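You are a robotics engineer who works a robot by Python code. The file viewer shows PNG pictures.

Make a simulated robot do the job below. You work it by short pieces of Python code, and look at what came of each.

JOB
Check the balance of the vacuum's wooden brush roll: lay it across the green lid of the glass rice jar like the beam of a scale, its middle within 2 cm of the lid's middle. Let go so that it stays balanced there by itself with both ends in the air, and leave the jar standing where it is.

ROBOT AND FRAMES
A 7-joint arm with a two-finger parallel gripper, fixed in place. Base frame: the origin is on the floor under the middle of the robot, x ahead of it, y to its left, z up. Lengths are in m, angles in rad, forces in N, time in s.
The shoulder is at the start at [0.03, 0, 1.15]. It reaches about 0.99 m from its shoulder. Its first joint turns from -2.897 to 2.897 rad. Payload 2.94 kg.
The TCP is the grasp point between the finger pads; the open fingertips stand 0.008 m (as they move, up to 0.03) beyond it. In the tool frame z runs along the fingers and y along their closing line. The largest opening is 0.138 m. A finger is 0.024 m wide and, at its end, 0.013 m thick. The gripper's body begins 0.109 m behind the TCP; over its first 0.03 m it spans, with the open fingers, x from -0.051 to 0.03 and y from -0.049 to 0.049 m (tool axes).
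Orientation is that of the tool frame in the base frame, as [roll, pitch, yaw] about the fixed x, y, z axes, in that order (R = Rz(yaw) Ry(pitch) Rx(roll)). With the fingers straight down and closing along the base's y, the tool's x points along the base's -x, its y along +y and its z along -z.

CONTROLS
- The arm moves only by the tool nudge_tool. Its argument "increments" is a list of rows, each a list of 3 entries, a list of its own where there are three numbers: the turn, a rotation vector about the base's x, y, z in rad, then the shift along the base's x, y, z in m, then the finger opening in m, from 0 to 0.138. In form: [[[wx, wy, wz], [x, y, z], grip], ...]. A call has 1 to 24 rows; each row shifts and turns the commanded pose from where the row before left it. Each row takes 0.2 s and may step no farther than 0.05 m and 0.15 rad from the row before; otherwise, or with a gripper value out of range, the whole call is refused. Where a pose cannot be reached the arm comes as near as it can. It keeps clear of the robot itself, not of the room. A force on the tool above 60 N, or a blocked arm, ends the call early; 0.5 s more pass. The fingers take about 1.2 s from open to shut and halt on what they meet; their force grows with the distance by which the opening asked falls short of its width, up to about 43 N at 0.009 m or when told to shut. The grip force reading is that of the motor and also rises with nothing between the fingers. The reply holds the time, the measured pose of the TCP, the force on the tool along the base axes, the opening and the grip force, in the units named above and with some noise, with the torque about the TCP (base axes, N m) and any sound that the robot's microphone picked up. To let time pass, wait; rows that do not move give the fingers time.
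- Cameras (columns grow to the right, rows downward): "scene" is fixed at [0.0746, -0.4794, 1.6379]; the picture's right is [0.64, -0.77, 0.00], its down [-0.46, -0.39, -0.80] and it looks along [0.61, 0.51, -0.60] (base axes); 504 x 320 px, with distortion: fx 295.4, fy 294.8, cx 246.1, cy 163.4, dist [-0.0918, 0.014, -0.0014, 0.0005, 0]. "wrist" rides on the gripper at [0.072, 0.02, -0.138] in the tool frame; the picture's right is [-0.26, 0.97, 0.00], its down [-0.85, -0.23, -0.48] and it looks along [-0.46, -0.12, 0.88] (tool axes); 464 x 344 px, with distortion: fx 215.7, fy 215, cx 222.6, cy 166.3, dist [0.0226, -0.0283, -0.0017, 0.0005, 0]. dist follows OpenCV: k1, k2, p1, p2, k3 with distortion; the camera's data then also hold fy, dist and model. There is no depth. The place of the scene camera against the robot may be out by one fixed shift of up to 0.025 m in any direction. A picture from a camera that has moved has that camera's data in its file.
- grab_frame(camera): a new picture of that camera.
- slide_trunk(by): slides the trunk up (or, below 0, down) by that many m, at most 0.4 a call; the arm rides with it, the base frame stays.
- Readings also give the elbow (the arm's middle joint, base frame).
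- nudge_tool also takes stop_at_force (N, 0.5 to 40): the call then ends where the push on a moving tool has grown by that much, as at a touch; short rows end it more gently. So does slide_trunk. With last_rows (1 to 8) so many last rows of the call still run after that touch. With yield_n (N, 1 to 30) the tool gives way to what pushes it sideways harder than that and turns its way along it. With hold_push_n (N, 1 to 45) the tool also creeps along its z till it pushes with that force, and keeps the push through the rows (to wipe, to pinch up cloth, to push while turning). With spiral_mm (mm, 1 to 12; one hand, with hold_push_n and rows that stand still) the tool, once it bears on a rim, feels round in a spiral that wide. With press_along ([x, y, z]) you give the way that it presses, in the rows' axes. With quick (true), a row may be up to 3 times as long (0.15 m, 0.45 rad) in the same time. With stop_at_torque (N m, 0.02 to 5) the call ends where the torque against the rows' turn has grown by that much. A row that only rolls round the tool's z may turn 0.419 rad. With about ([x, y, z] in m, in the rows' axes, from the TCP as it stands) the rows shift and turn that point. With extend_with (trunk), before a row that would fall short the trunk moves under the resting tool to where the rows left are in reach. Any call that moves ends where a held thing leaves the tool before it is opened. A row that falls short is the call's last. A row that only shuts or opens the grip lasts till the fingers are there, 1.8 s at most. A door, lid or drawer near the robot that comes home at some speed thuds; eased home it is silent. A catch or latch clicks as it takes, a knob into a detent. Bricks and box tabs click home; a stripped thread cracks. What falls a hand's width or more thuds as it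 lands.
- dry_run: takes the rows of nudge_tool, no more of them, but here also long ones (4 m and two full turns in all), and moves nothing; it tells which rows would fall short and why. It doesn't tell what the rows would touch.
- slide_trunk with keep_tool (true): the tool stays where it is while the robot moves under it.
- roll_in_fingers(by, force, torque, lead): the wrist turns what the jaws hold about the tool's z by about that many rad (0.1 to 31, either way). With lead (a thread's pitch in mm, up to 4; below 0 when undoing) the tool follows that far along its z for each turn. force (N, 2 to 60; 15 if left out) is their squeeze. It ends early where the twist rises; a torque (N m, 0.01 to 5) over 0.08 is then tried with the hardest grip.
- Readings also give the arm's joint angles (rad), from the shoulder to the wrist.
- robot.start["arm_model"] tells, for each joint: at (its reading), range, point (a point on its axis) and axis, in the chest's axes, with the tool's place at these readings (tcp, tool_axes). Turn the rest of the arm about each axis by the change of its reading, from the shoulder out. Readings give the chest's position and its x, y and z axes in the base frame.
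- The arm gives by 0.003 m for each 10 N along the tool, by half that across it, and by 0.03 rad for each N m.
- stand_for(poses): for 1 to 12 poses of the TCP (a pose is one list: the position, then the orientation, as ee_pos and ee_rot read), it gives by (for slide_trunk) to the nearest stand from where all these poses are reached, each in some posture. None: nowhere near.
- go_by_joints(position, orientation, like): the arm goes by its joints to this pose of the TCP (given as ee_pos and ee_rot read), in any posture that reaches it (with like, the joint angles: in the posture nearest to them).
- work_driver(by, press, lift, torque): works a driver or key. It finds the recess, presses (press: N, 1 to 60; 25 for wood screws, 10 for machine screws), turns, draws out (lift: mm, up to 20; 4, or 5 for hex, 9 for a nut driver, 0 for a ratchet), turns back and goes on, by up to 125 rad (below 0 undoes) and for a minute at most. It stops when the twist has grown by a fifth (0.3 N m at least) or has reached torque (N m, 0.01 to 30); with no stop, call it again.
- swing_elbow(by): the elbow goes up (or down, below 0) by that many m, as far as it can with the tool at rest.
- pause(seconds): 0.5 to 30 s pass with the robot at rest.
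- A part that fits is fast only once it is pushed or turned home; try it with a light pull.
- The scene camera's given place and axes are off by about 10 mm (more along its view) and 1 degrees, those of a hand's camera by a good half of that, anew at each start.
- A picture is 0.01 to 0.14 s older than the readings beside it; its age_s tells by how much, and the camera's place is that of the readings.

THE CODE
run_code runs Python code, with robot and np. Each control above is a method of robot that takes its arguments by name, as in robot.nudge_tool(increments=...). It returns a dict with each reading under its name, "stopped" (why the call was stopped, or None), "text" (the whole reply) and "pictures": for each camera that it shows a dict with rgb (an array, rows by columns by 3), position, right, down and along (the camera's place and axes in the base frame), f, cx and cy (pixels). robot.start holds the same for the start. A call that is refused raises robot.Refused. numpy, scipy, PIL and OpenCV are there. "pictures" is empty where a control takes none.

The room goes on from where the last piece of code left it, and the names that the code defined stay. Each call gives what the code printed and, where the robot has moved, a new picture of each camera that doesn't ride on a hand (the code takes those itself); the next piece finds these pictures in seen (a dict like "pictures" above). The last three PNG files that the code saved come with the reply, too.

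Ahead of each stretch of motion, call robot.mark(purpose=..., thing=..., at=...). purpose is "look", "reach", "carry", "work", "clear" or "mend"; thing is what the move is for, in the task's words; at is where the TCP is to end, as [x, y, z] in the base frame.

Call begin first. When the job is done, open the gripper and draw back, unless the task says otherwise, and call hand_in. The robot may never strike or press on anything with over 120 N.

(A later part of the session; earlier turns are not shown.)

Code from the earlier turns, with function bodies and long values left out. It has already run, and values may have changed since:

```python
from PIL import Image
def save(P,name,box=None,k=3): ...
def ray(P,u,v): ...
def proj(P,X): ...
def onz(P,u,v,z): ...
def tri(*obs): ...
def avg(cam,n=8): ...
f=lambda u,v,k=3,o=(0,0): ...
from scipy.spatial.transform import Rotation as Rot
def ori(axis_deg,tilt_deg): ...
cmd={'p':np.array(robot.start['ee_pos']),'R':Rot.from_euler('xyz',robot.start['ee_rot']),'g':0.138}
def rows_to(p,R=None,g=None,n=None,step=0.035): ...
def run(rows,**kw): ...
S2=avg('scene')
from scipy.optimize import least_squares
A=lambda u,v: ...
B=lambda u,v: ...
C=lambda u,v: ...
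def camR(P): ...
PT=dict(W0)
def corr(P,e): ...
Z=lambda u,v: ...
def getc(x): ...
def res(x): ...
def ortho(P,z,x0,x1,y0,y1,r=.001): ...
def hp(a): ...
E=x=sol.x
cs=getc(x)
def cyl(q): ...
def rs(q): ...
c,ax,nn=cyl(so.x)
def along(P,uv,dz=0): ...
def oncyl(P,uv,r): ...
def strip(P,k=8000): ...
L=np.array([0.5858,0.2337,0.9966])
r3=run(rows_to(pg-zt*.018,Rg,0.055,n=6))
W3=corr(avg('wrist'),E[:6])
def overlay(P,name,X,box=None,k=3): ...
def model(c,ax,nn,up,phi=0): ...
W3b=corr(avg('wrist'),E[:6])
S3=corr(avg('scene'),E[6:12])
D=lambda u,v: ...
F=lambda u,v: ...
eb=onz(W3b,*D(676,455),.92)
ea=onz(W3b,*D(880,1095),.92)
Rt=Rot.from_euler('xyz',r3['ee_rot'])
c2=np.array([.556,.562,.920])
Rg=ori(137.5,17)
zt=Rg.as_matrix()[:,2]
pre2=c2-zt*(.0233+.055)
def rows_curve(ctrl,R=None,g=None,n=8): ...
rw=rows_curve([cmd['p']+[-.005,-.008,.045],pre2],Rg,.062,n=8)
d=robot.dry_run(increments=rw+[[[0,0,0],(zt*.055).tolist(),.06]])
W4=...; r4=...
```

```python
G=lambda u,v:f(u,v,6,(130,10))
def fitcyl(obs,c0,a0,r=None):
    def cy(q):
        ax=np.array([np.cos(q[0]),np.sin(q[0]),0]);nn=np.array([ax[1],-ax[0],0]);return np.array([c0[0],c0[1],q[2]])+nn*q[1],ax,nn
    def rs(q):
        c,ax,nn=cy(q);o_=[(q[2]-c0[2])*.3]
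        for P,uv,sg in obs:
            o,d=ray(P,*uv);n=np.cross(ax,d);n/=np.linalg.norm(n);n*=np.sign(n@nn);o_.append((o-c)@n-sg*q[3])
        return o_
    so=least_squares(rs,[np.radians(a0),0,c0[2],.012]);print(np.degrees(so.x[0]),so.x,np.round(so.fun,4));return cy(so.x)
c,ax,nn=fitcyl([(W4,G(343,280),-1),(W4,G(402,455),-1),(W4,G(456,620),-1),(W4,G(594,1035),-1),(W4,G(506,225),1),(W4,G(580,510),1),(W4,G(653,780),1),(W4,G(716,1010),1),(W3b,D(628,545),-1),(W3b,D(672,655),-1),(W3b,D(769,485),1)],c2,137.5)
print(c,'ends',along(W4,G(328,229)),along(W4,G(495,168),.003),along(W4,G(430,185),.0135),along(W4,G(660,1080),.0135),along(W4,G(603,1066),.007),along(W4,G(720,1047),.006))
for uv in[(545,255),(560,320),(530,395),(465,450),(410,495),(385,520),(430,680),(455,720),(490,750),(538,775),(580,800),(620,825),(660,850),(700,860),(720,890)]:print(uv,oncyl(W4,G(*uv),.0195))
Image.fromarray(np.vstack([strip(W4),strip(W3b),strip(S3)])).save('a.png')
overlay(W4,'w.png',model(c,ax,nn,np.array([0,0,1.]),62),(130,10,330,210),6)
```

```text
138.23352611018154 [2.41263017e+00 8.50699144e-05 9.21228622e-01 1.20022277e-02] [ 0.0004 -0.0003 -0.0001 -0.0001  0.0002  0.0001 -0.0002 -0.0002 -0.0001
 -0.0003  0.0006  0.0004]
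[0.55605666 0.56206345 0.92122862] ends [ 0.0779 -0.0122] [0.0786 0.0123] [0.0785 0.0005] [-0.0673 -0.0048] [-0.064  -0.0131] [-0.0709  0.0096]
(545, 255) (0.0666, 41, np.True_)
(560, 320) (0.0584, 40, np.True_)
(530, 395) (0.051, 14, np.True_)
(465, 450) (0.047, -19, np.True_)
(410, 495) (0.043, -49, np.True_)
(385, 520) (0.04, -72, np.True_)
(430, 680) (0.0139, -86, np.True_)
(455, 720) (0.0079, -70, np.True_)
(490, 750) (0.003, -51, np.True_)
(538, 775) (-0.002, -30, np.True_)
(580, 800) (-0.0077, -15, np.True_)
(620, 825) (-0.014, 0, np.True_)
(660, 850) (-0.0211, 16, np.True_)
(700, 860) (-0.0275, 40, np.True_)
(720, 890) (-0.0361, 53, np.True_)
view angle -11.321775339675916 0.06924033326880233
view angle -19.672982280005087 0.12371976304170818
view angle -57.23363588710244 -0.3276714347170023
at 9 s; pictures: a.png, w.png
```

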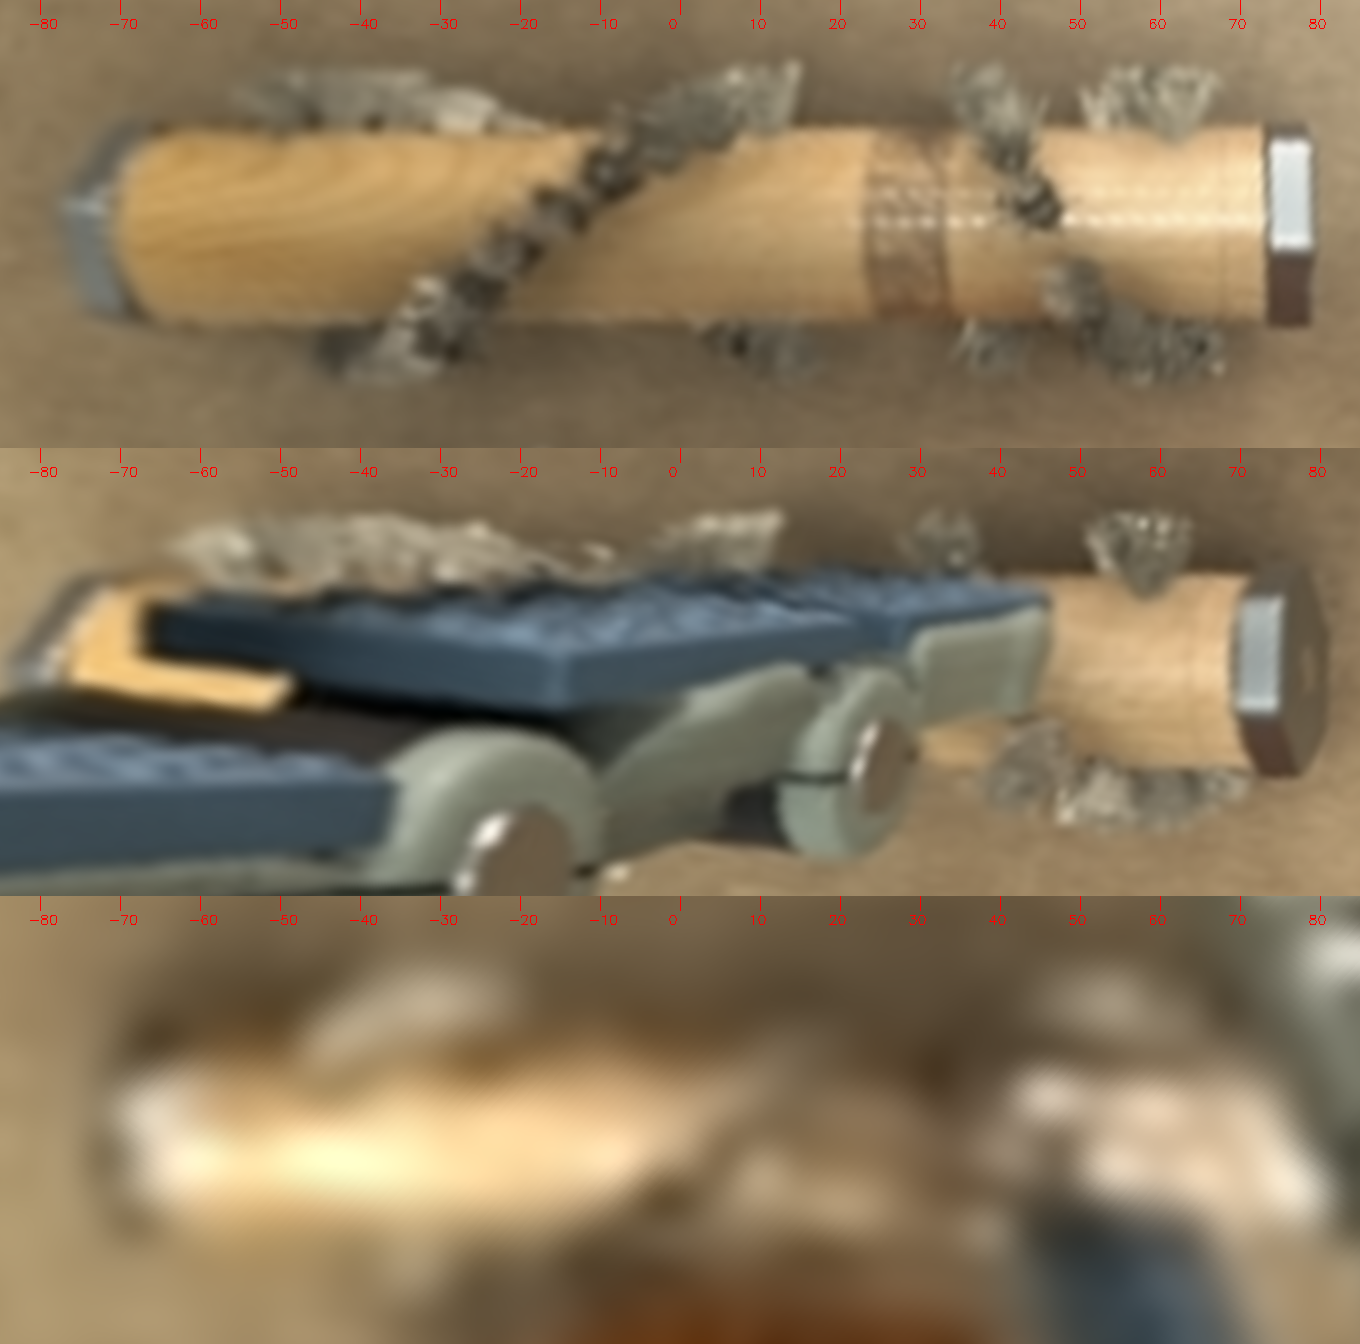

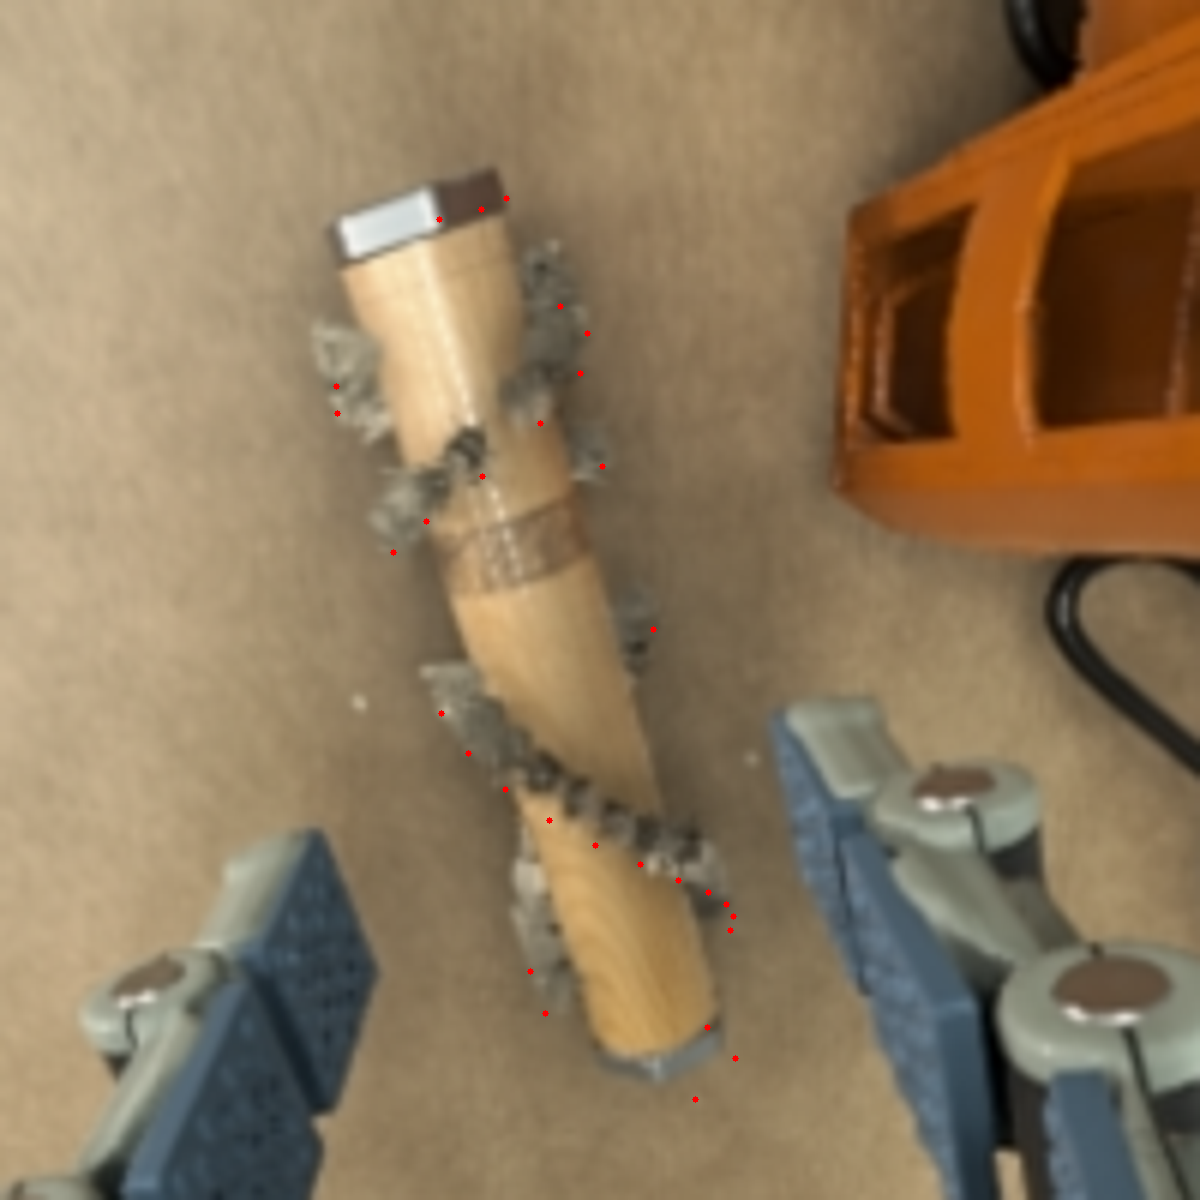

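```python
c=c+.004*ax;c[2]=.9205
PTc=corr(PT,E[:6])
def toolpose(P):
    R=camR(P)*camR(PTc).inv();return P['position']-R.apply(PTc['position']),R
for P,r in((W3,r3),(W3b,r3),(W4,r4)):p_,R_=toolpose(P);print(p_.round(4),R_.as_euler('xyz').round(3),r['ee_pos'],r['ee_rot'])
print(cmd['p'],cmd['R'].as_euler('xyz'))
cmd['p']=toolpose(W4)[0]
Rg=ori(138.2,16.5);zt=Rg.as_matrix()[:,2];pg=c-.042*ax-zt*.0233
rw=rows_curve([pg-zt*.05,pg-zt*.006],Rg,.055,n=8)
d=robot.dry_run(increments=rw);print(d['text'])
if 'fall short' not in d['text']:
    robot.mark(purpose='reach',thing='wooden brush roll',at=pg.tolist())
    r5=run(rw);W5=corr(avg('wrist'),E[:6]);print(cmd['p'],toolpose(W5)[0])
    overlay(W5,'w.png',model(c,ax,nn,np.array([0,0,1.]),58),(120,0,340,230),5)
```

```text
[0.4833 0.5554 0.9622] [2.864 0.004 2.286] [0.4855, 0.5558, 0.9609] [2.864, 0.003, 2.286]
[0.4833 0.5554 0.9622] [2.864 0.004 2.286] [0.4855, 0.5558, 0.9609] [2.864, 0.003, 2.286]
[0.5425 0.5434 0.9956] [ 2.850e+00 -2.000e-03  2.397e+00] [0.5436, 0.5434, 0.9948] [2.851, -0.001, 2.398]
[0.54053391 0.54512173 0.99487866] [ 2.84488668e+00 -2.22044605e-16  2.39982772e+00]
every row is in reach
clock: 10.9
ee_pos: [0.5785, 0.5304, 0.9467]
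ee_rot: [2.85, -0.001, 2.416]
contact_force: [-0.9, -0.1, -0.6]
moment: [-0.03, 0.02, -0.03]
width: 0.0566
grip_force: 0.0
joint angles: [-0.777, 1.127, -0.044, 0.726, 0.077, 0.998, 1.456]
elbow: [0.273, 0.2374, 1.2707]
joints allow a turn about the tool's z of: [1.745, -4.712]
trunk travel left (down, up): [-0.37, 0.084]
chest position: [-0.0, -0.0003, 1.1496]
chest axes: [[1.0, 0.0, 0.0001], [0.0, 1.0, 0.0001], [-0.0001, -0.0001, 1.0]]
[0.57885292 0.53054821 0.94859342] [0.57712312 0.53070963 0.9485911 ]
at 11 s; pictures: scene, w.png
```

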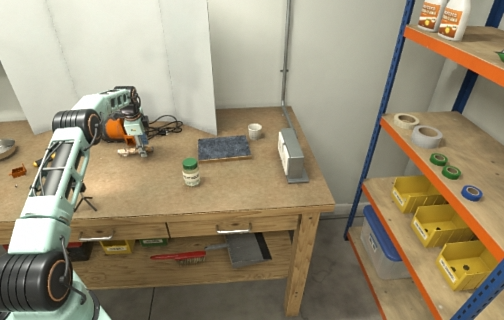

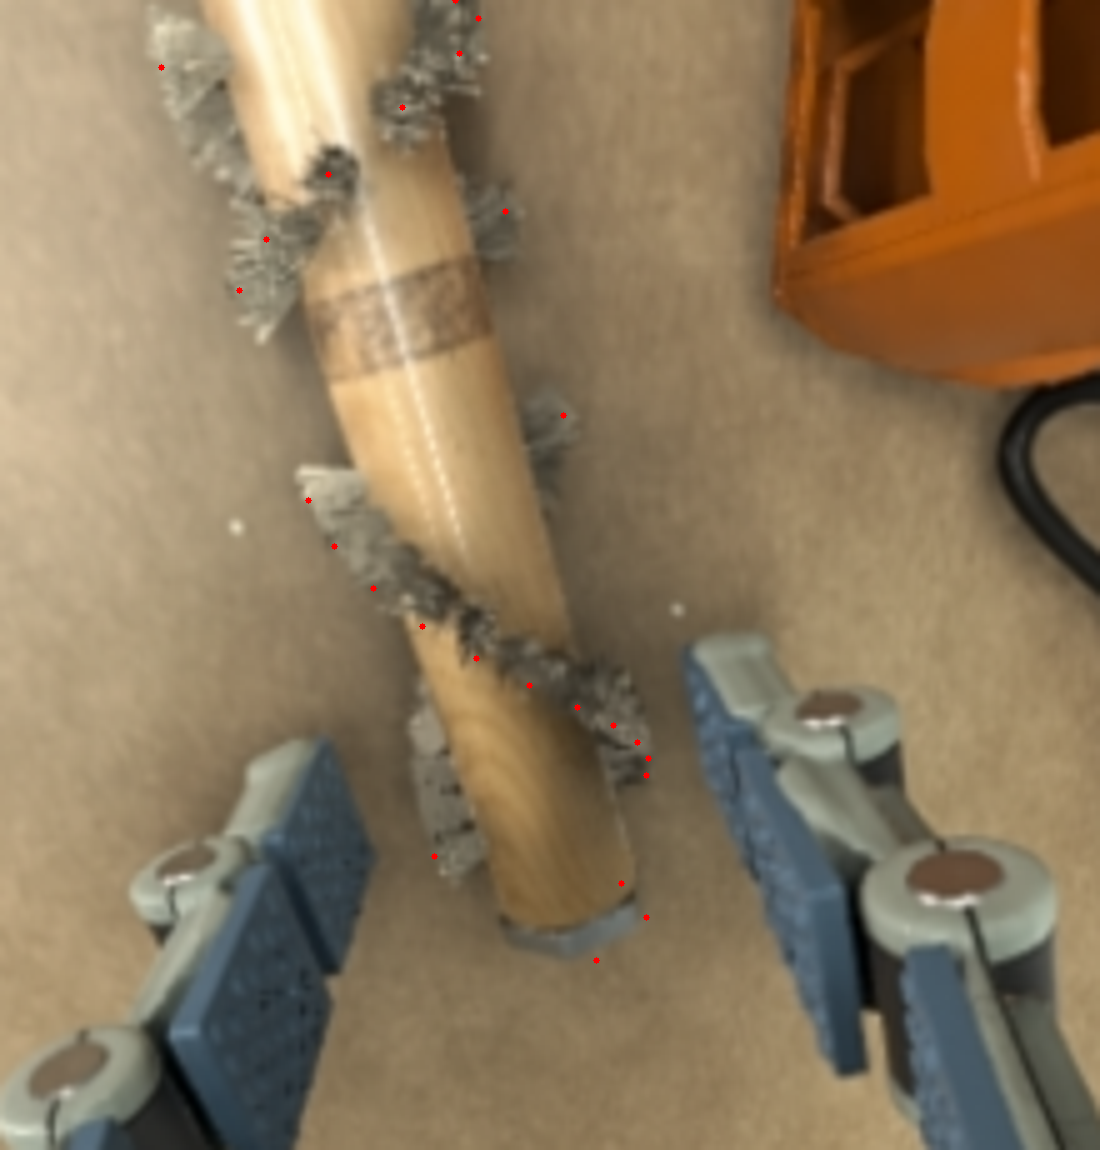

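```python
robot.mark(purpose='reach',thing='wooden brush roll',at=pg.tolist())
dd=(zt*.0065+nn*.0005)
r6=run([[[0,0,0],(dd*.5).tolist(),.050],[[0,0,0],(dd*.5).tolist(),.046]],stop_at_force=6)
r6=run([[[0,0,0],[0,0,0],.036],[[0,0,0],[0,0,0],.026]])
W6=corr(avg('wrist'),E[:6]);print(cmd['p'],toolpose(W6)[0])
overlay(W6,'w.png',model(c,ax,nn,np.array([0,0,1.]),58),(120,0,340,230),5)
```

```text
clock: 11.6
ee_pos: [0.58, 0.534, 0.941]
ee_rot: [2.85, -0.001, 2.416]
contact_force: [0.0, 0.4, -0.6]
moment: [-0.01, -0.01, -0.01]
width: 0.0455
grip_force: 0.1
joint angles: [-0.777, 1.147, -0.044, 0.709, 0.077, 0.998, 1.457]
elbow: [0.2755, 0.2384, 1.2679]
joints allow a turn about the tool's z of: [1.745, -4.712]
trunk travel left (down, up): [-0.37, 0.084]
chest position: [0.0001, -0.0001, 1.1496]
chest axes: [[1.0, 0.0, -0.0001], [0.0, 1.0, -0.0002], [0.0001, 0.0002, 1.0]]
clock: 12.6
ee_pos: [0.58, 0.534, 0.9413]
ee_rot: [2.85, -0.001, 2.416]
contact_force: [-0.3, -0.8, 0.2]
mean force: [0.0, 0.16, 0.16]
moment: [-0.03, 0.04, 0.03]
width: 0.0381
grip_force: 40.5
joint angles: [-0.777, 1.147, -0.044, 0.709, 0.077, 0.998, 1.459]
elbow: [0.2755, 0.2384, 1.2679]
joints allow a turn about the tool's z of: [1.745, -4.712]
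trunk travel left (down, up): [-0.37, 0.084]
chest position: [-0.0, -0.0002, 1.1496]
chest axes: [[1.0, 0.0, 0.0], [0.0, 1.0, 0.0], [0.0, 0.0, 1.0]]
[0.58041645 0.53229736 0.94236109] [0.57907205 0.53323215 0.94298905]
at 13 s; pictures: scene, w.png
```

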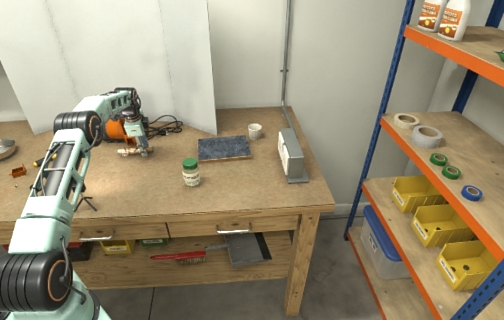

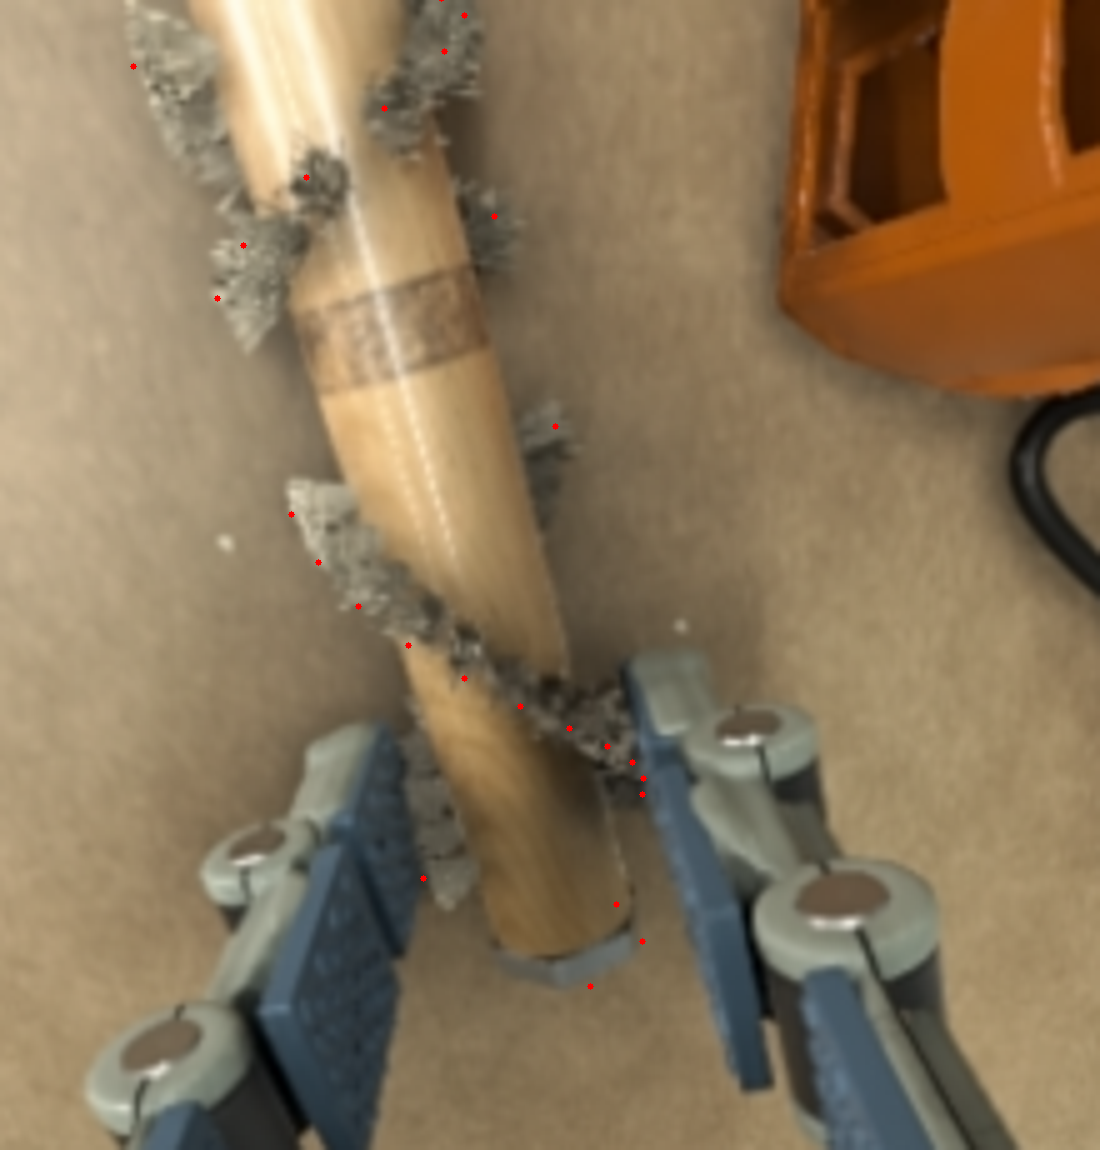

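```python
p6,R6=toolpose(W6);c_t=R6.inv().apply(c-p6);print(c_t)
AD=145;Rp=ori(AD,46.5);axp=Rp.as_matrix()[:,0];nnp=np.array([axp[1],-axp[0],0])
hover=L-.008*axp+[0,0,.05]-Rp.apply(c_t);print(hover)
lift=cmd['p']+[-.012,-.018,.06]
d=robot.dry_run(increments=[[[0,0,0],(lift-cmd['p']).tolist(),.026],[(Rp*cmd['R'].inv()).as_rotvec().tolist(),(hover-lift).tolist(),.026],[[0,0,0],[0,0,-.04],.026],[[0,0,0],(-Rp.as_matrix()[:,2]*.12).tolist(),.026]]);print(d['text'])
if 'fall short' not in d['text']:
    robot.mark(purpose='carry',thing='wooden brush roll',at=hover.tolist())
    r7=run(rows_to(lift,n=5));W7=corr(avg('wrist'),E[:6]);save(W7,'w.png',(120,0,340,230),5)
```

```text
[ 0.04029923 -0.00049609  0.02343933]
[0.61580817 0.19234897 1.06309442]
every row is in reach
clock: 14.0
ee_pos: [0.5685, 0.5152, 1.0006]
ee_rot: [2.859, -0.002, 2.416]
contact_force: [-0.1, -1.0, -0.6]
moment: [-0.05, -0.04, -0.01]
width: 0.0381
grip_force: 40.3
joint angles: [-0.773, 1.0, -0.047, 0.822, 0.077, 1.037, 1.449]
elbow: [0.2595, 0.2209, 1.3158]
joints allow a turn about the tool's z of: [1.745, -4.712]
trunk travel left (down, up): [-0.37, 0.084]
chest position: [-0.0, -0.0002, 1.1496]
chest axes: [[1.0, 0.0, -0.0001], [0.0, 1.0, 0.0], [0.0001, 0.0, 1.0]]
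at 14 s; pictures: scene, w.png
```

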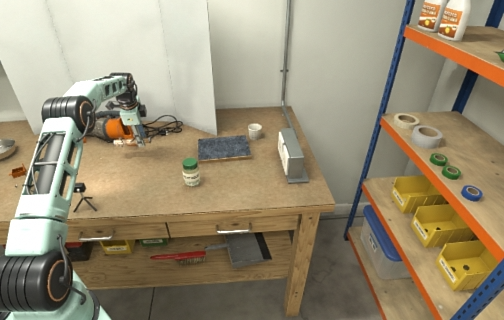

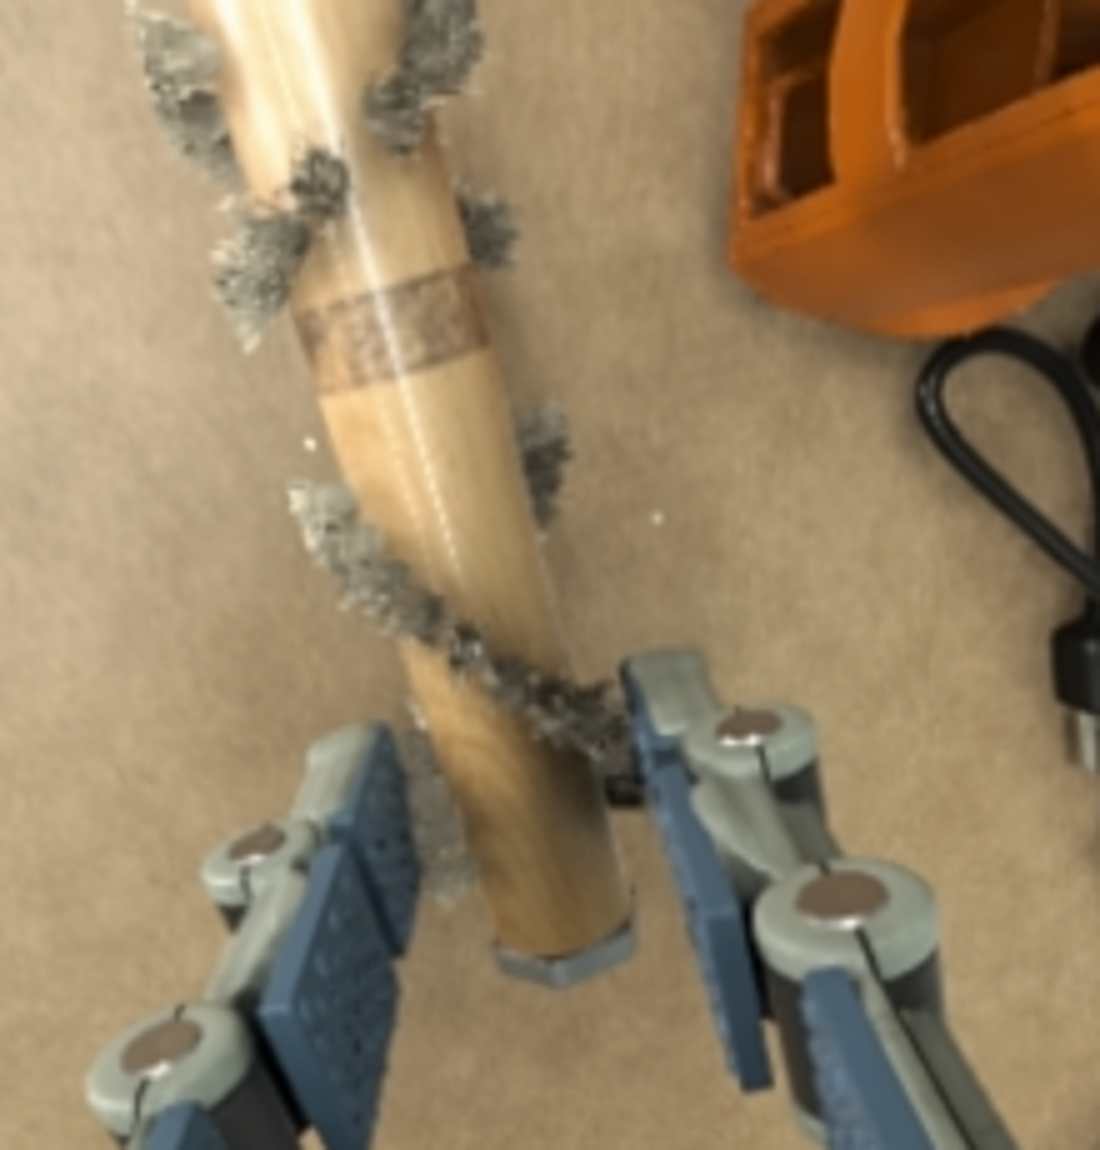

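```python
robot.mark(purpose='carry',thing='wooden brush roll',at=hover.tolist())
rw=rows_curve([[.555,.43,1.09],[.60,.23,1.115],hover],Rp,n=16)
print(robot.dry_run(increments=rw)['text'])
r8=run(rw);W8=corr(avg('wrist'),E[:6]);S8=corr(avg('scene'),E[6:12]);print(cmd['p'],toolpose(W8)[0])
ring=lambda L,r=.0265:[L+r*np.array([np.cos(a),np.sin(a),0]) for a in np.arange(24)*np.pi/12]
overlay(W8,'w.png',ring(L),(20,0,340,240),4);overlay(S8,'a.png',ring(L),(140,115,240,200),10)
```

```text
every row is in reach
clock: 17.6
ee_pos: [0.6155, 0.1919, 1.062]
ee_rot: [2.332, 0.001, 2.532]
contact_force: [0.2, 0.7, -0.5]
moment: [0.0, -0.01, 0.0]
width: 0.0381
grip_force: 40.4
joint angles: [0.386, 0.522, 0.574, 1.841, 0.857, 0.454, -0.052]
elbow: [0.2233, -0.0588, 1.4437]
joints allow a turn about the tool's z of: [3.316, -4.538]
trunk travel left (down, up): [-0.37, 0.084]
chest position: [-0.0, -0.0001, 1.1496]
chest axes: [[1.0, 0.0, 0.0], [0.0, 1.0, -0.0001], [0.0, 0.0001, 1.0]]
[0.61580817 0.19234897 1.06309442] [0.61459613 0.19289901 1.06263969]
at 18 s; pictures: scene, w.png, a.png
```

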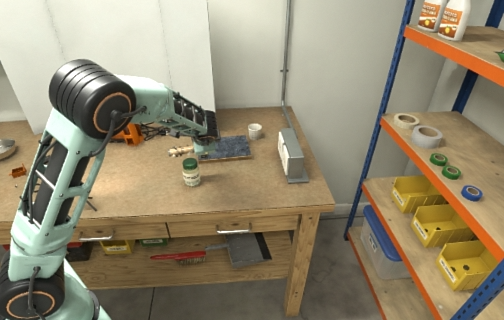

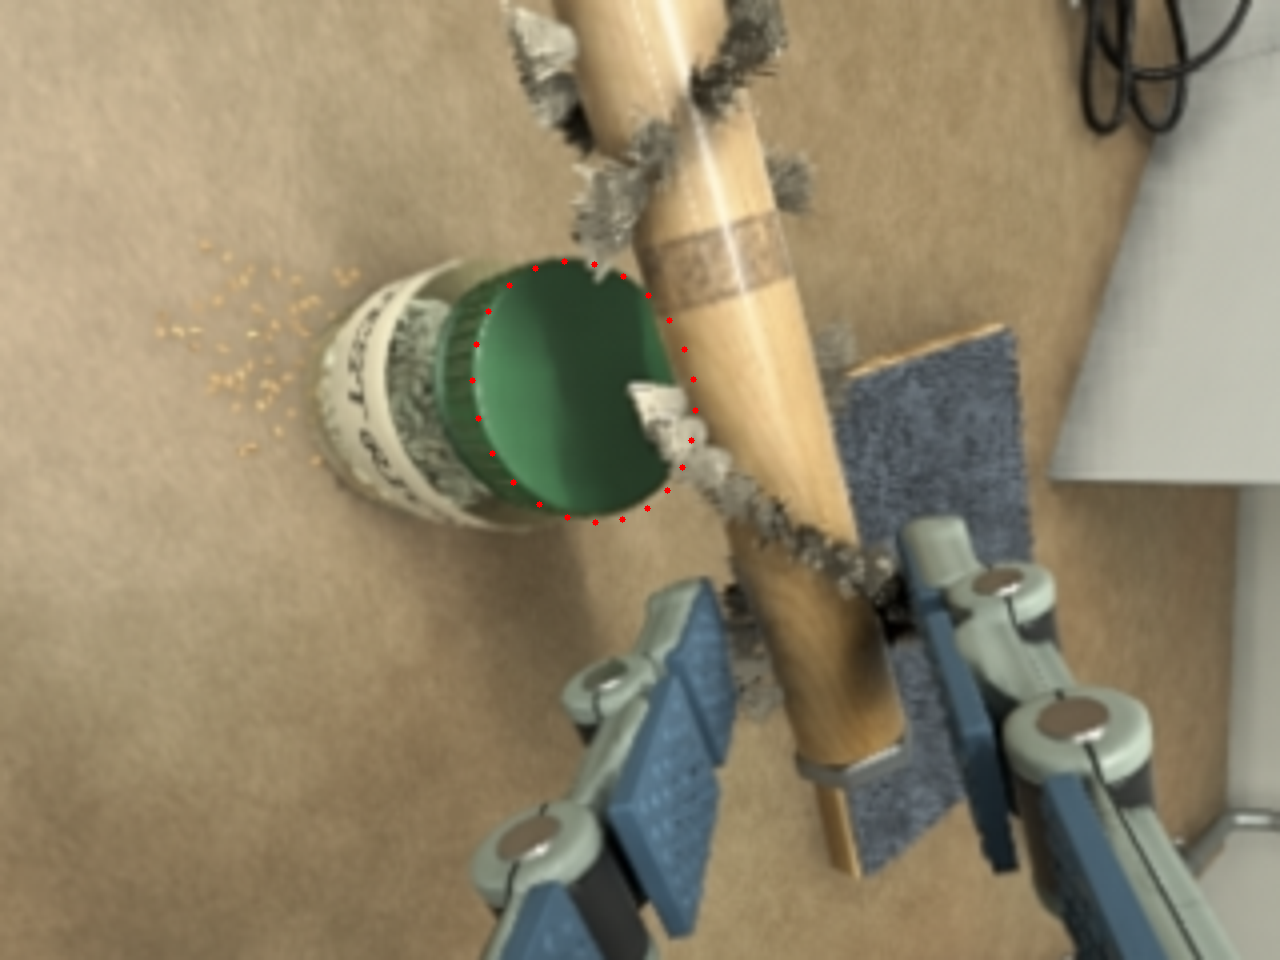

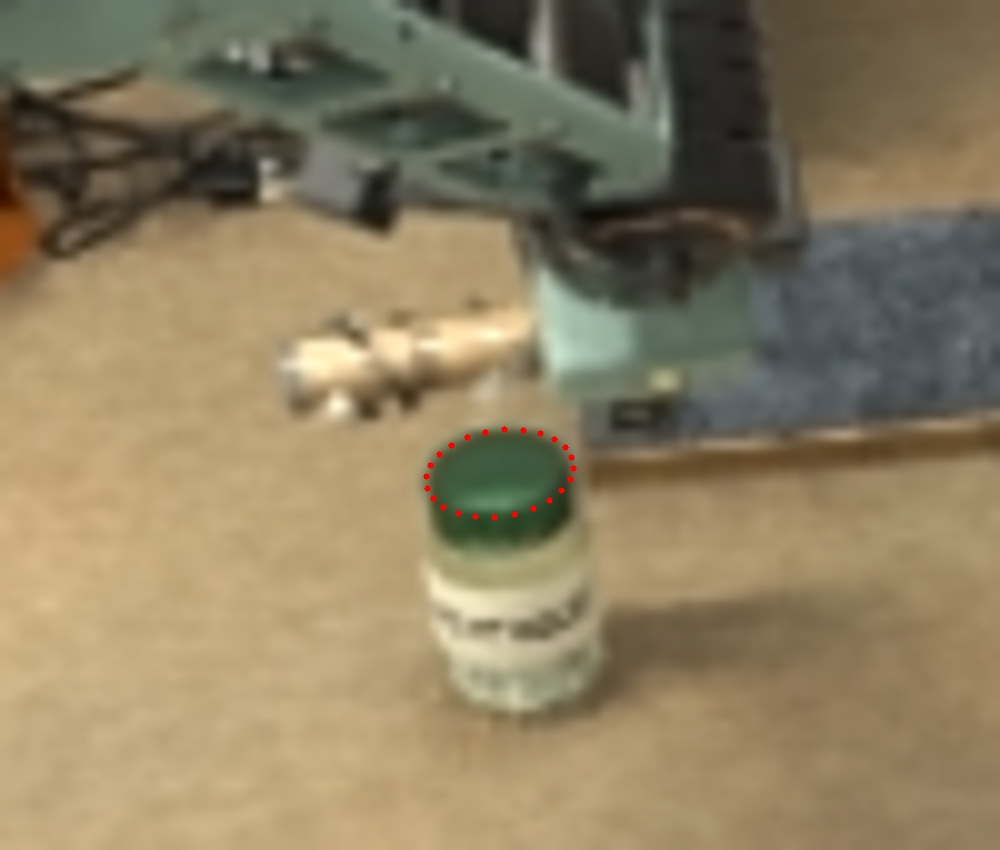

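```python
Hh=lambda u,v:f(u,v,4,(20,0))
rim=[Hh(*p) for p in[(565,257),(530,266),(500,293),(482,330),(475,375),(482,425),(500,465),(530,496),(560,511),(595,516),(630,508),(660,488),(620,270)]]
for z in(.995,.9966,.998):
    X=np.array([onz(W8,*p,z) for p in rim]);so=least_squares(lambda q:np.hypot(*(X[:,:2]-q[:2]).T)-q[2],[L[0],L[1],.026]);print(z,so.x.round(4),np.std(so.fun).round(4))
obs=[(D(190,10),-1),(D(243,170),-1),(D(297,330),-1),(D(335,455),-1),(D(410,680),-1),(D(492,940),-1),(D(445,160),1),(D(485,320),1),(D(510,410),1),(D(560,630),1),(D(628,890),1)]
def rs2(q):
    cc=np.array([c_t[0],q[0],q[1]]);a=np.array([1,q[2],q[3]]);a/=np.linalg.norm(a);o_=[(q[1]-c_t[2])*.15,q[3]*.02]
    for uv,sg in obs:
        o,d=ray(PTc,*uv);n=np.cross(a,d);n/=np.linalg.norm(n);n*=np.sign(n[1]);o_.append((o-cc)@n-sg*.012)
    return o_
so=least_squares(rs2,[0,.0234,0,0]);print(so.x,np.round(so.fun,4))
c_t2=np.array([c_t[0]+.001,so.x[0],so.x[1]]);a_t=np.array([1,so.x[2],so.x[3]])
p8,R8=toolpose(W8);cw=p8+R8.apply(c_t2);print(cw,R8.apply(a_t),(cw-L)@axp,(cw-L)@nnp,cw[2]-L[2])
```

```text
0.995 [0.5857 0.2349 0.0263] 0.0004
0.9966 [0.5849 0.2343 0.0261] 0.0004
0.998 [0.5843 0.2337 0.0259] 0.0004
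[0.0004758  0.02255696 0.0098265  0.00507383] [-0.0001  0.0001 -0.0001 -0.      0.0002 -0.0001  0.0001 -0.0003 -0.0001
 -0.0001  0.0003 -0.0003  0.0002]
[0.59027833 0.23019393 1.04739494] [-0.81390598  0.58109405  0.0030117 ] -0.005679431109933825 -0.0003033453588864403 0.05079494268081597
at 18 s; pictures: none, as the robot has not moved
```

```python
L=np.array([.585,.2343,.9966])
tgt=cmd['p']-.002*axp+.0003*nnp+[0,0,-.026]
robot.mark(purpose='carry',thing='wooden brush roll',at=(tgt+[0,0,-.011]).tolist())
r9=run(rows_to(tgt,n=4));W9=corr(avg('wrist'),E[:6])
r10=run([[[0,0,0],[0,0,-.0007],.026]]*22,stop_at_force=2)
W10=corr(avg('wrist'),E[:6]);S10=corr(avg('scene'),E[6:12])
for P in(W9,W10):
    p_,R_=toolpose(P);cw=p_+R_.apply(c_t2);print(cw,(cw-L)@axp,(cw-L)@nnp,cw[2]-L[2])
overlay(W10,'w.png',ring(L),(60,0,340,240),4);save(S10,'a.png',(140,115,240,200),10)
```

```text
clock: 18.6
ee_pos: [0.6172, 0.1915, 1.0364]
ee_rot: [2.332, 0.001, 2.532]
contact_force: [-0.5, -0.7, -1.5]
moment: [-0.02, 0.0, 0.02]
width: 0.0381
grip_force: 40.1
joint angles: [0.408, 0.581, 0.604, 1.857, 0.885, 0.398, -0.124]
elbow: [0.2406, -0.0704, 1.4357]
joints allow a turn about the tool's z of: [3.316, -4.538]
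trunk travel left (down, up): [-0.37, 0.084]
chest position: [0.0001, -0.0002, 1.1496]
chest axes: [[1.0, 0.0, -0.0001], [0.0, 1.0, 0.0], [0.0001, 0.0, 1.0]]
clock: 22.6
ee_pos: [0.6185, 0.1932, 1.0274]
ee_rot: [2.332, 0.001, 2.532]
contact_force: [0.1, -1.0, 0.7]
moment: [-0.03, -0.04, 0.02]
width: 0.0381
grip_force: 40.5
joint angles: [0.412, 0.606, 0.614, 1.859, 0.892, 0.377, -0.147]
elbow: [0.2445, -0.0731, 1.4325]
joints allow a turn about the tool's z of: [3.316, -4.538]
trunk travel left (down, up): [-0.37, 0.084]
chest position: [0.0001, -0.0002, 1.1496]
chest axes: [[1.0, 0.0, -0.0001], [0.0, 1.0, 0.0], [0.0001, 0.0, 1.0]]
stopped in row 17: the force on the tool changed by as much as was asked; the commanded pose now lies on the row's line, as far along as the tool got
[0.59182575 0.22729609 1.02050952] -0.009608599251413313 -0.0018221774526768354 0.023909524105857227
[0.59327679 0.22928014 1.01238219] -0.009659219801599273 0.0006353402557122042 0.0157821925690097
at 23 s; pictures: scene, w.png, a.png
```

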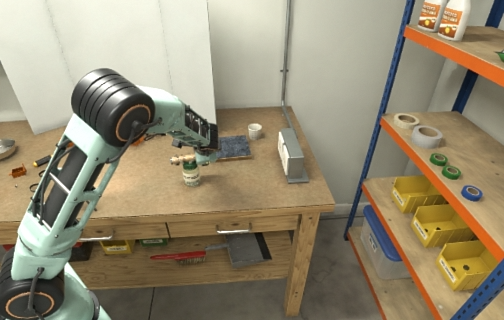

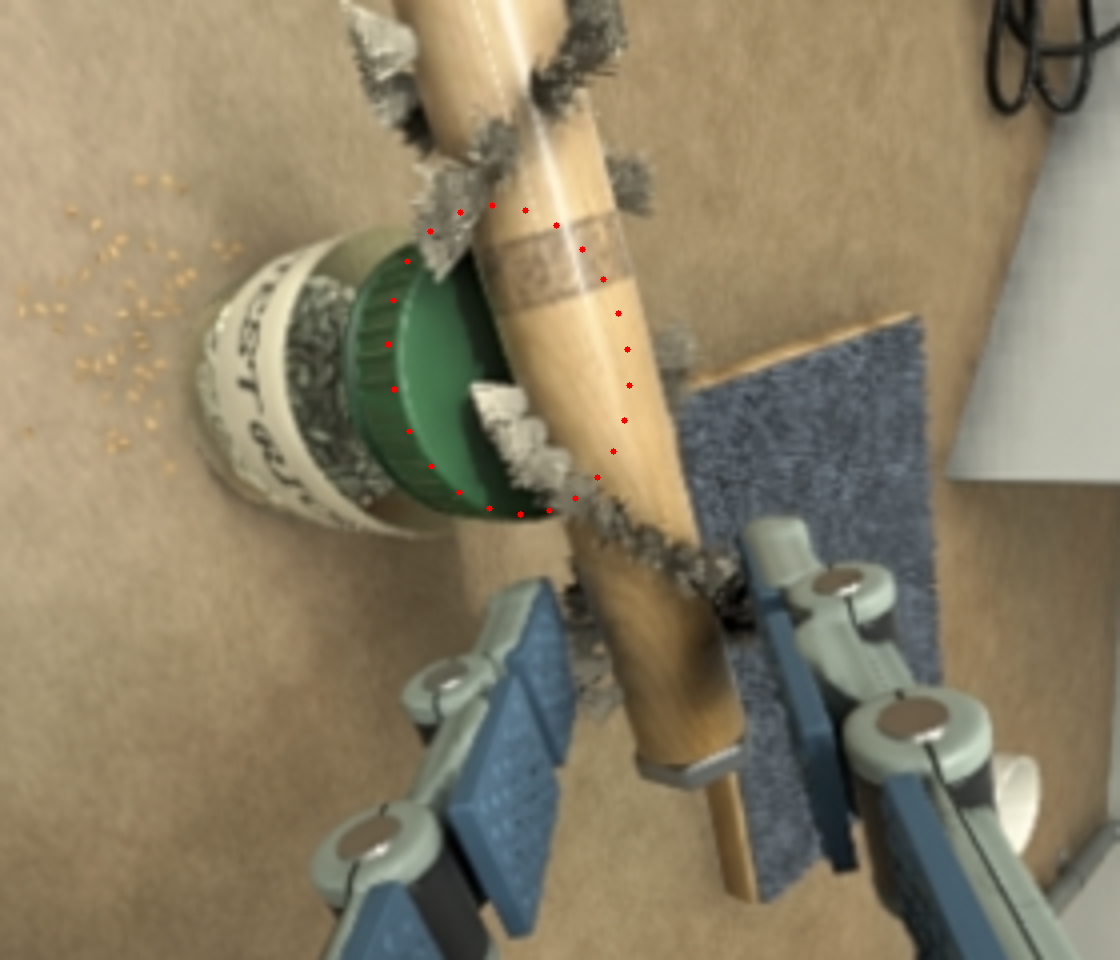

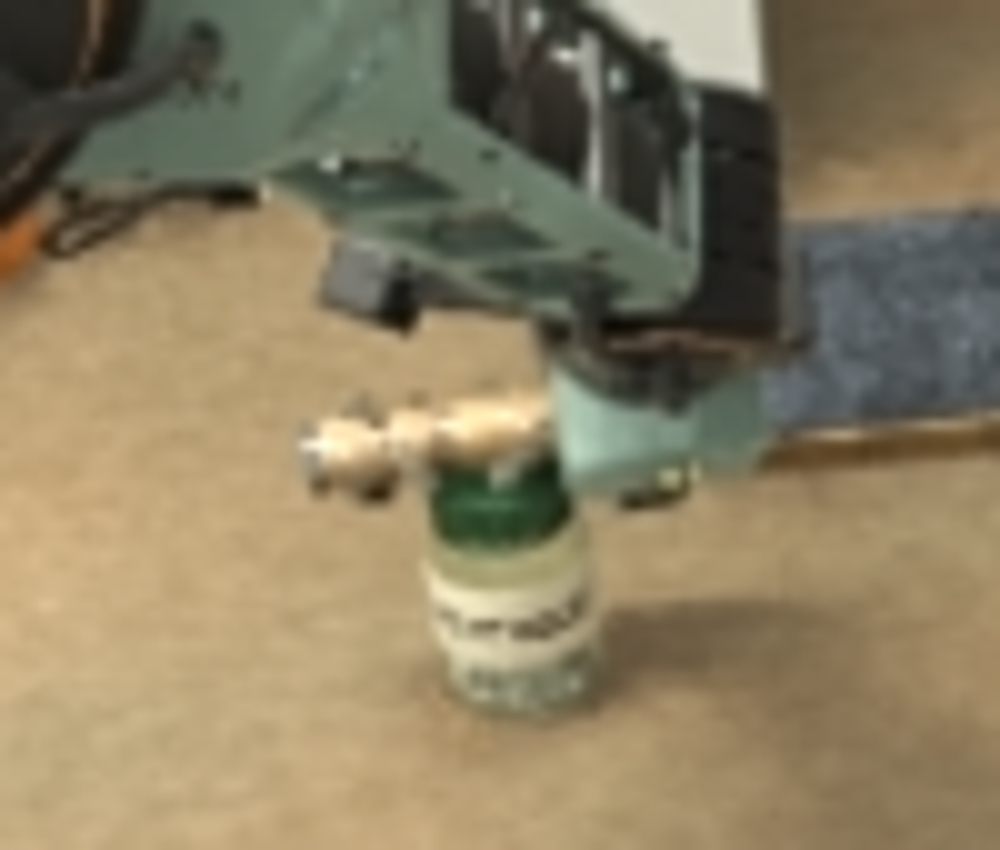

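```python
rp=robot.pause(seconds=1.0);print(rp['text'])
W11=corr(avg('wrist'),E[:6]);print(toolpose(W11)[0])
from scipy.ndimage import map_coordinates,gaussian_filter
def samp(P,X,sg=.8):
    uv=proj(P,X);g=gaussian_filter(np.log(np.asarray(P['rgb'],float).mean(2)+5),sg);g=g-gaussian_filter(g,6);return g,uv
def register(Pa,Pb,X):
    ga,uva=samp(Pa,X);va=map_coordinates(ga,uva[:,::-1].T,order=1);gb,_=samp(Pb,X)
    def r_(d):
        Q=dict(Pb);Q['position']=Pb['position']+d;return map_coordinates(gb,proj(Q,X)[:,::-1].T,order=1)-va
    best=min((least_squares(r_,[0,0,z0],x_scale=.001,diff_step=None,loss='soft_l1',f_scale=.03) for z0 in(-.003,-.001,.001,.003)),key=lambda s:s.cost);return best.x
Xb=[onz(W8,u,v,.901) for u in range(45,95) for v in range(55,118)]+[onz(W8,u,v,.921) for u in range(250,280) for v in range(77,100)]+[onz(W8,u,v,.903) for u in range(288,318) for v in range(15,38)]+[onz(W8,u,v,.901) for u in range(280,296) for v in range(108,126)]
Xb=np.array(Xb)
for P in(W9,W10,W11):
    d=register(W8,P,Xb);P['position']=P['position']+d;p_,R_=toolpose(P);cw=p_+R_.apply(c_t2);print(d.round(4),np.round([(cw-L)@axp,(cw-L)@nnp,cw[2]-L[2]],4))
overlay(W11,'w.png',ring(L,.0261),(130,30,270,190),7);save(W9,'a.png',(130,30,270,190),7)
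```

```text
clock: 23.6
ee_pos: [0.6185, 0.1932, 1.0273]
ee_rot: [2.332, 0.001, 2.532]
contact_force: [0.8, 0.7, -0.6]
mean force: [0.14, 0.23, -0.2]
moment: [-0.03, -0.02, -0.02]
width: 0.0381
grip_force: 39.8
joint angles: [0.414, 0.606, 0.614, 1.859, 0.892, 0.377, -0.147]
elbow: [0.2445, -0.0731, 1.4325]
trunk travel left (down, up): [-0.37, 0.084]
chest position: [-0.0, -0.0002, 1.1496]
chest axes: [[1.0, 0.0, 0.0], [0.0, 1.0, 0.0], [0.0, 0.0, 1.0]]
[0.61766139 0.19198156 1.02764399]
[-0.0011  0.002   0.0005] [-0.0075 -0.0008  0.0244]
[-0.0018  0.0017 -0.0012] [-0.0072  0.001   0.0146]
[-0.002   0.0017 -0.0014] [-0.0071  0.001   0.0144]
at 24 s; pictures: scene, w.png, a.png
```

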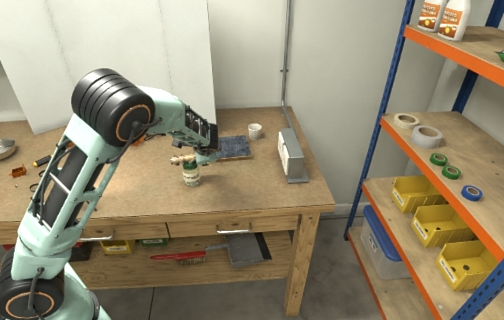

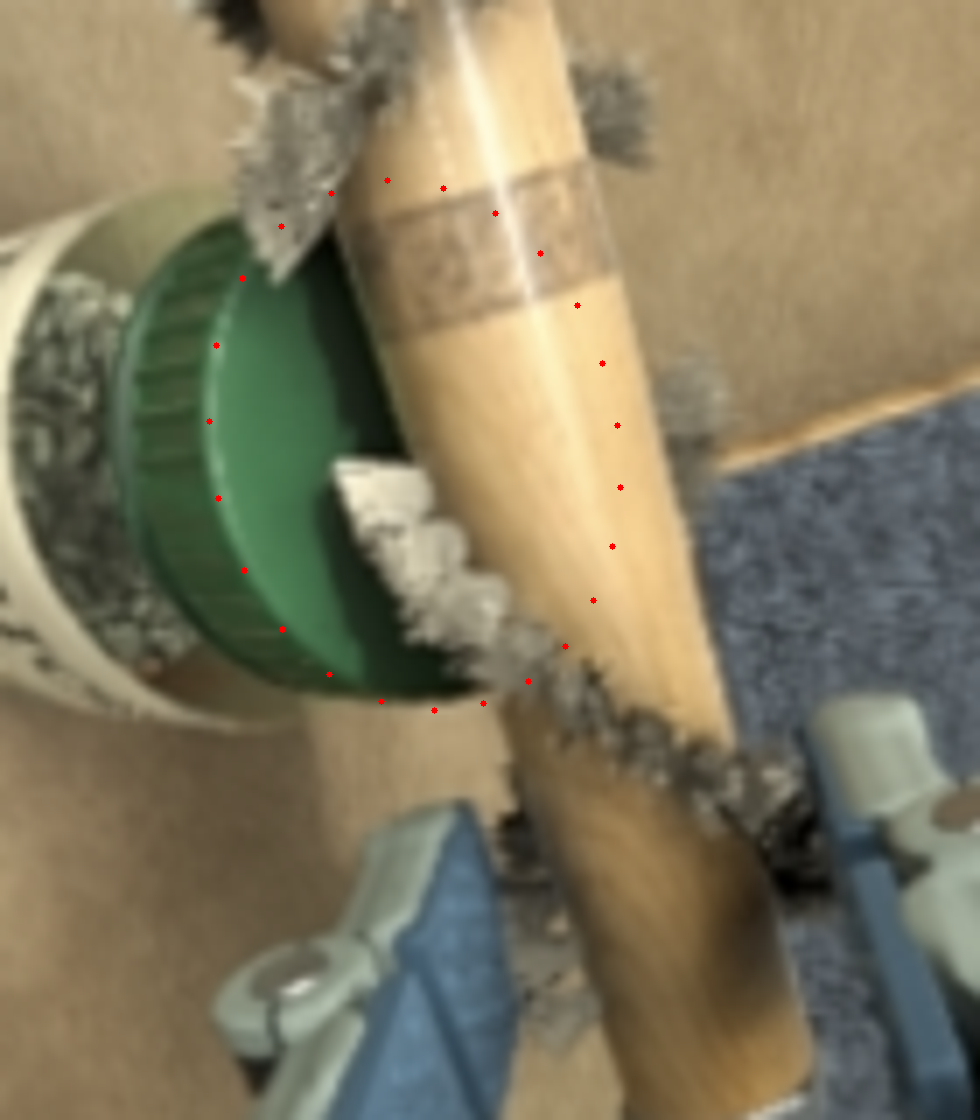

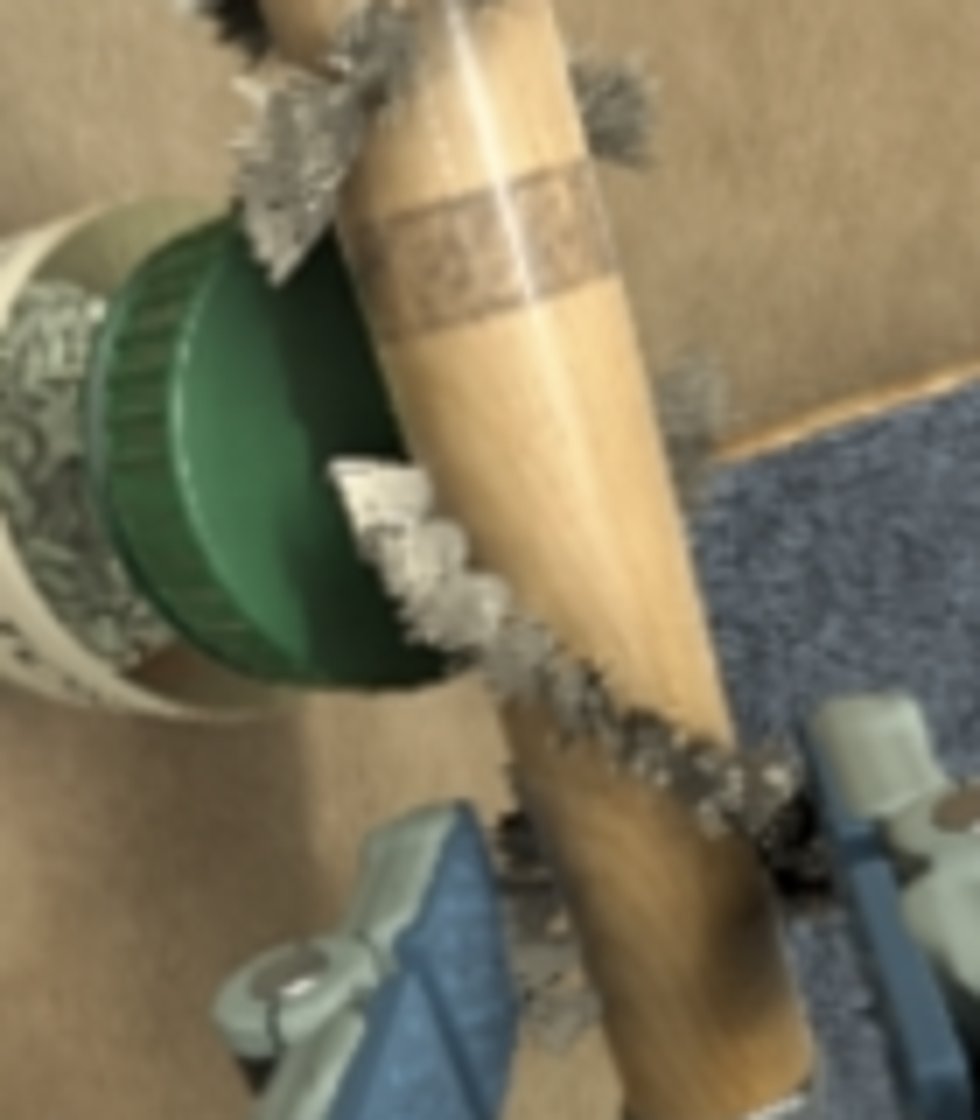

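```python
robot.mark(purpose='clear',thing='wooden brush roll',at=cmd['p'].tolist())
r12=run([[[0,0,0],[0,0,0],g] for g in(.034,.038,.0415,.045,.049,.053)])
W12=corr(avg('wrist'),E[:6]);save(W12,'w.png',(60,0,340,240),4);S12=corr(avg('scene'),E[6:12]);save(S12,'a.png',(140,115,240,200),10)
```

```text
clock: 25.3
ee_pos: [0.6186, 0.1931, 1.0274]
ee_rot: [2.332, 0.001, 2.532]
contact_force: [-0.6, 0.5, 0.7]
mean force: [0.11, 0.0, -0.09]
moment: [-0.01, -0.01, -0.03]
width: 0.0529
grip_force: 0.0
joint angles: [0.414, 0.606, 0.614, 1.859, 0.892, 0.375, -0.147]
elbow: [0.2445, -0.0731, 1.4325]
joints allow a turn about the tool's z of: [3.316, -4.538]
trunk travel left (down, up): [-0.37, 0.084]
chest position: [-0.0, -0.0002, 1.1496]
chest axes: [[1.0, 0.0, 0.0], [0.0, 1.0, 0.0], [0.0, 0.0, 1.0]]
at 25 s; pictures: scene, w.png, a.png
```

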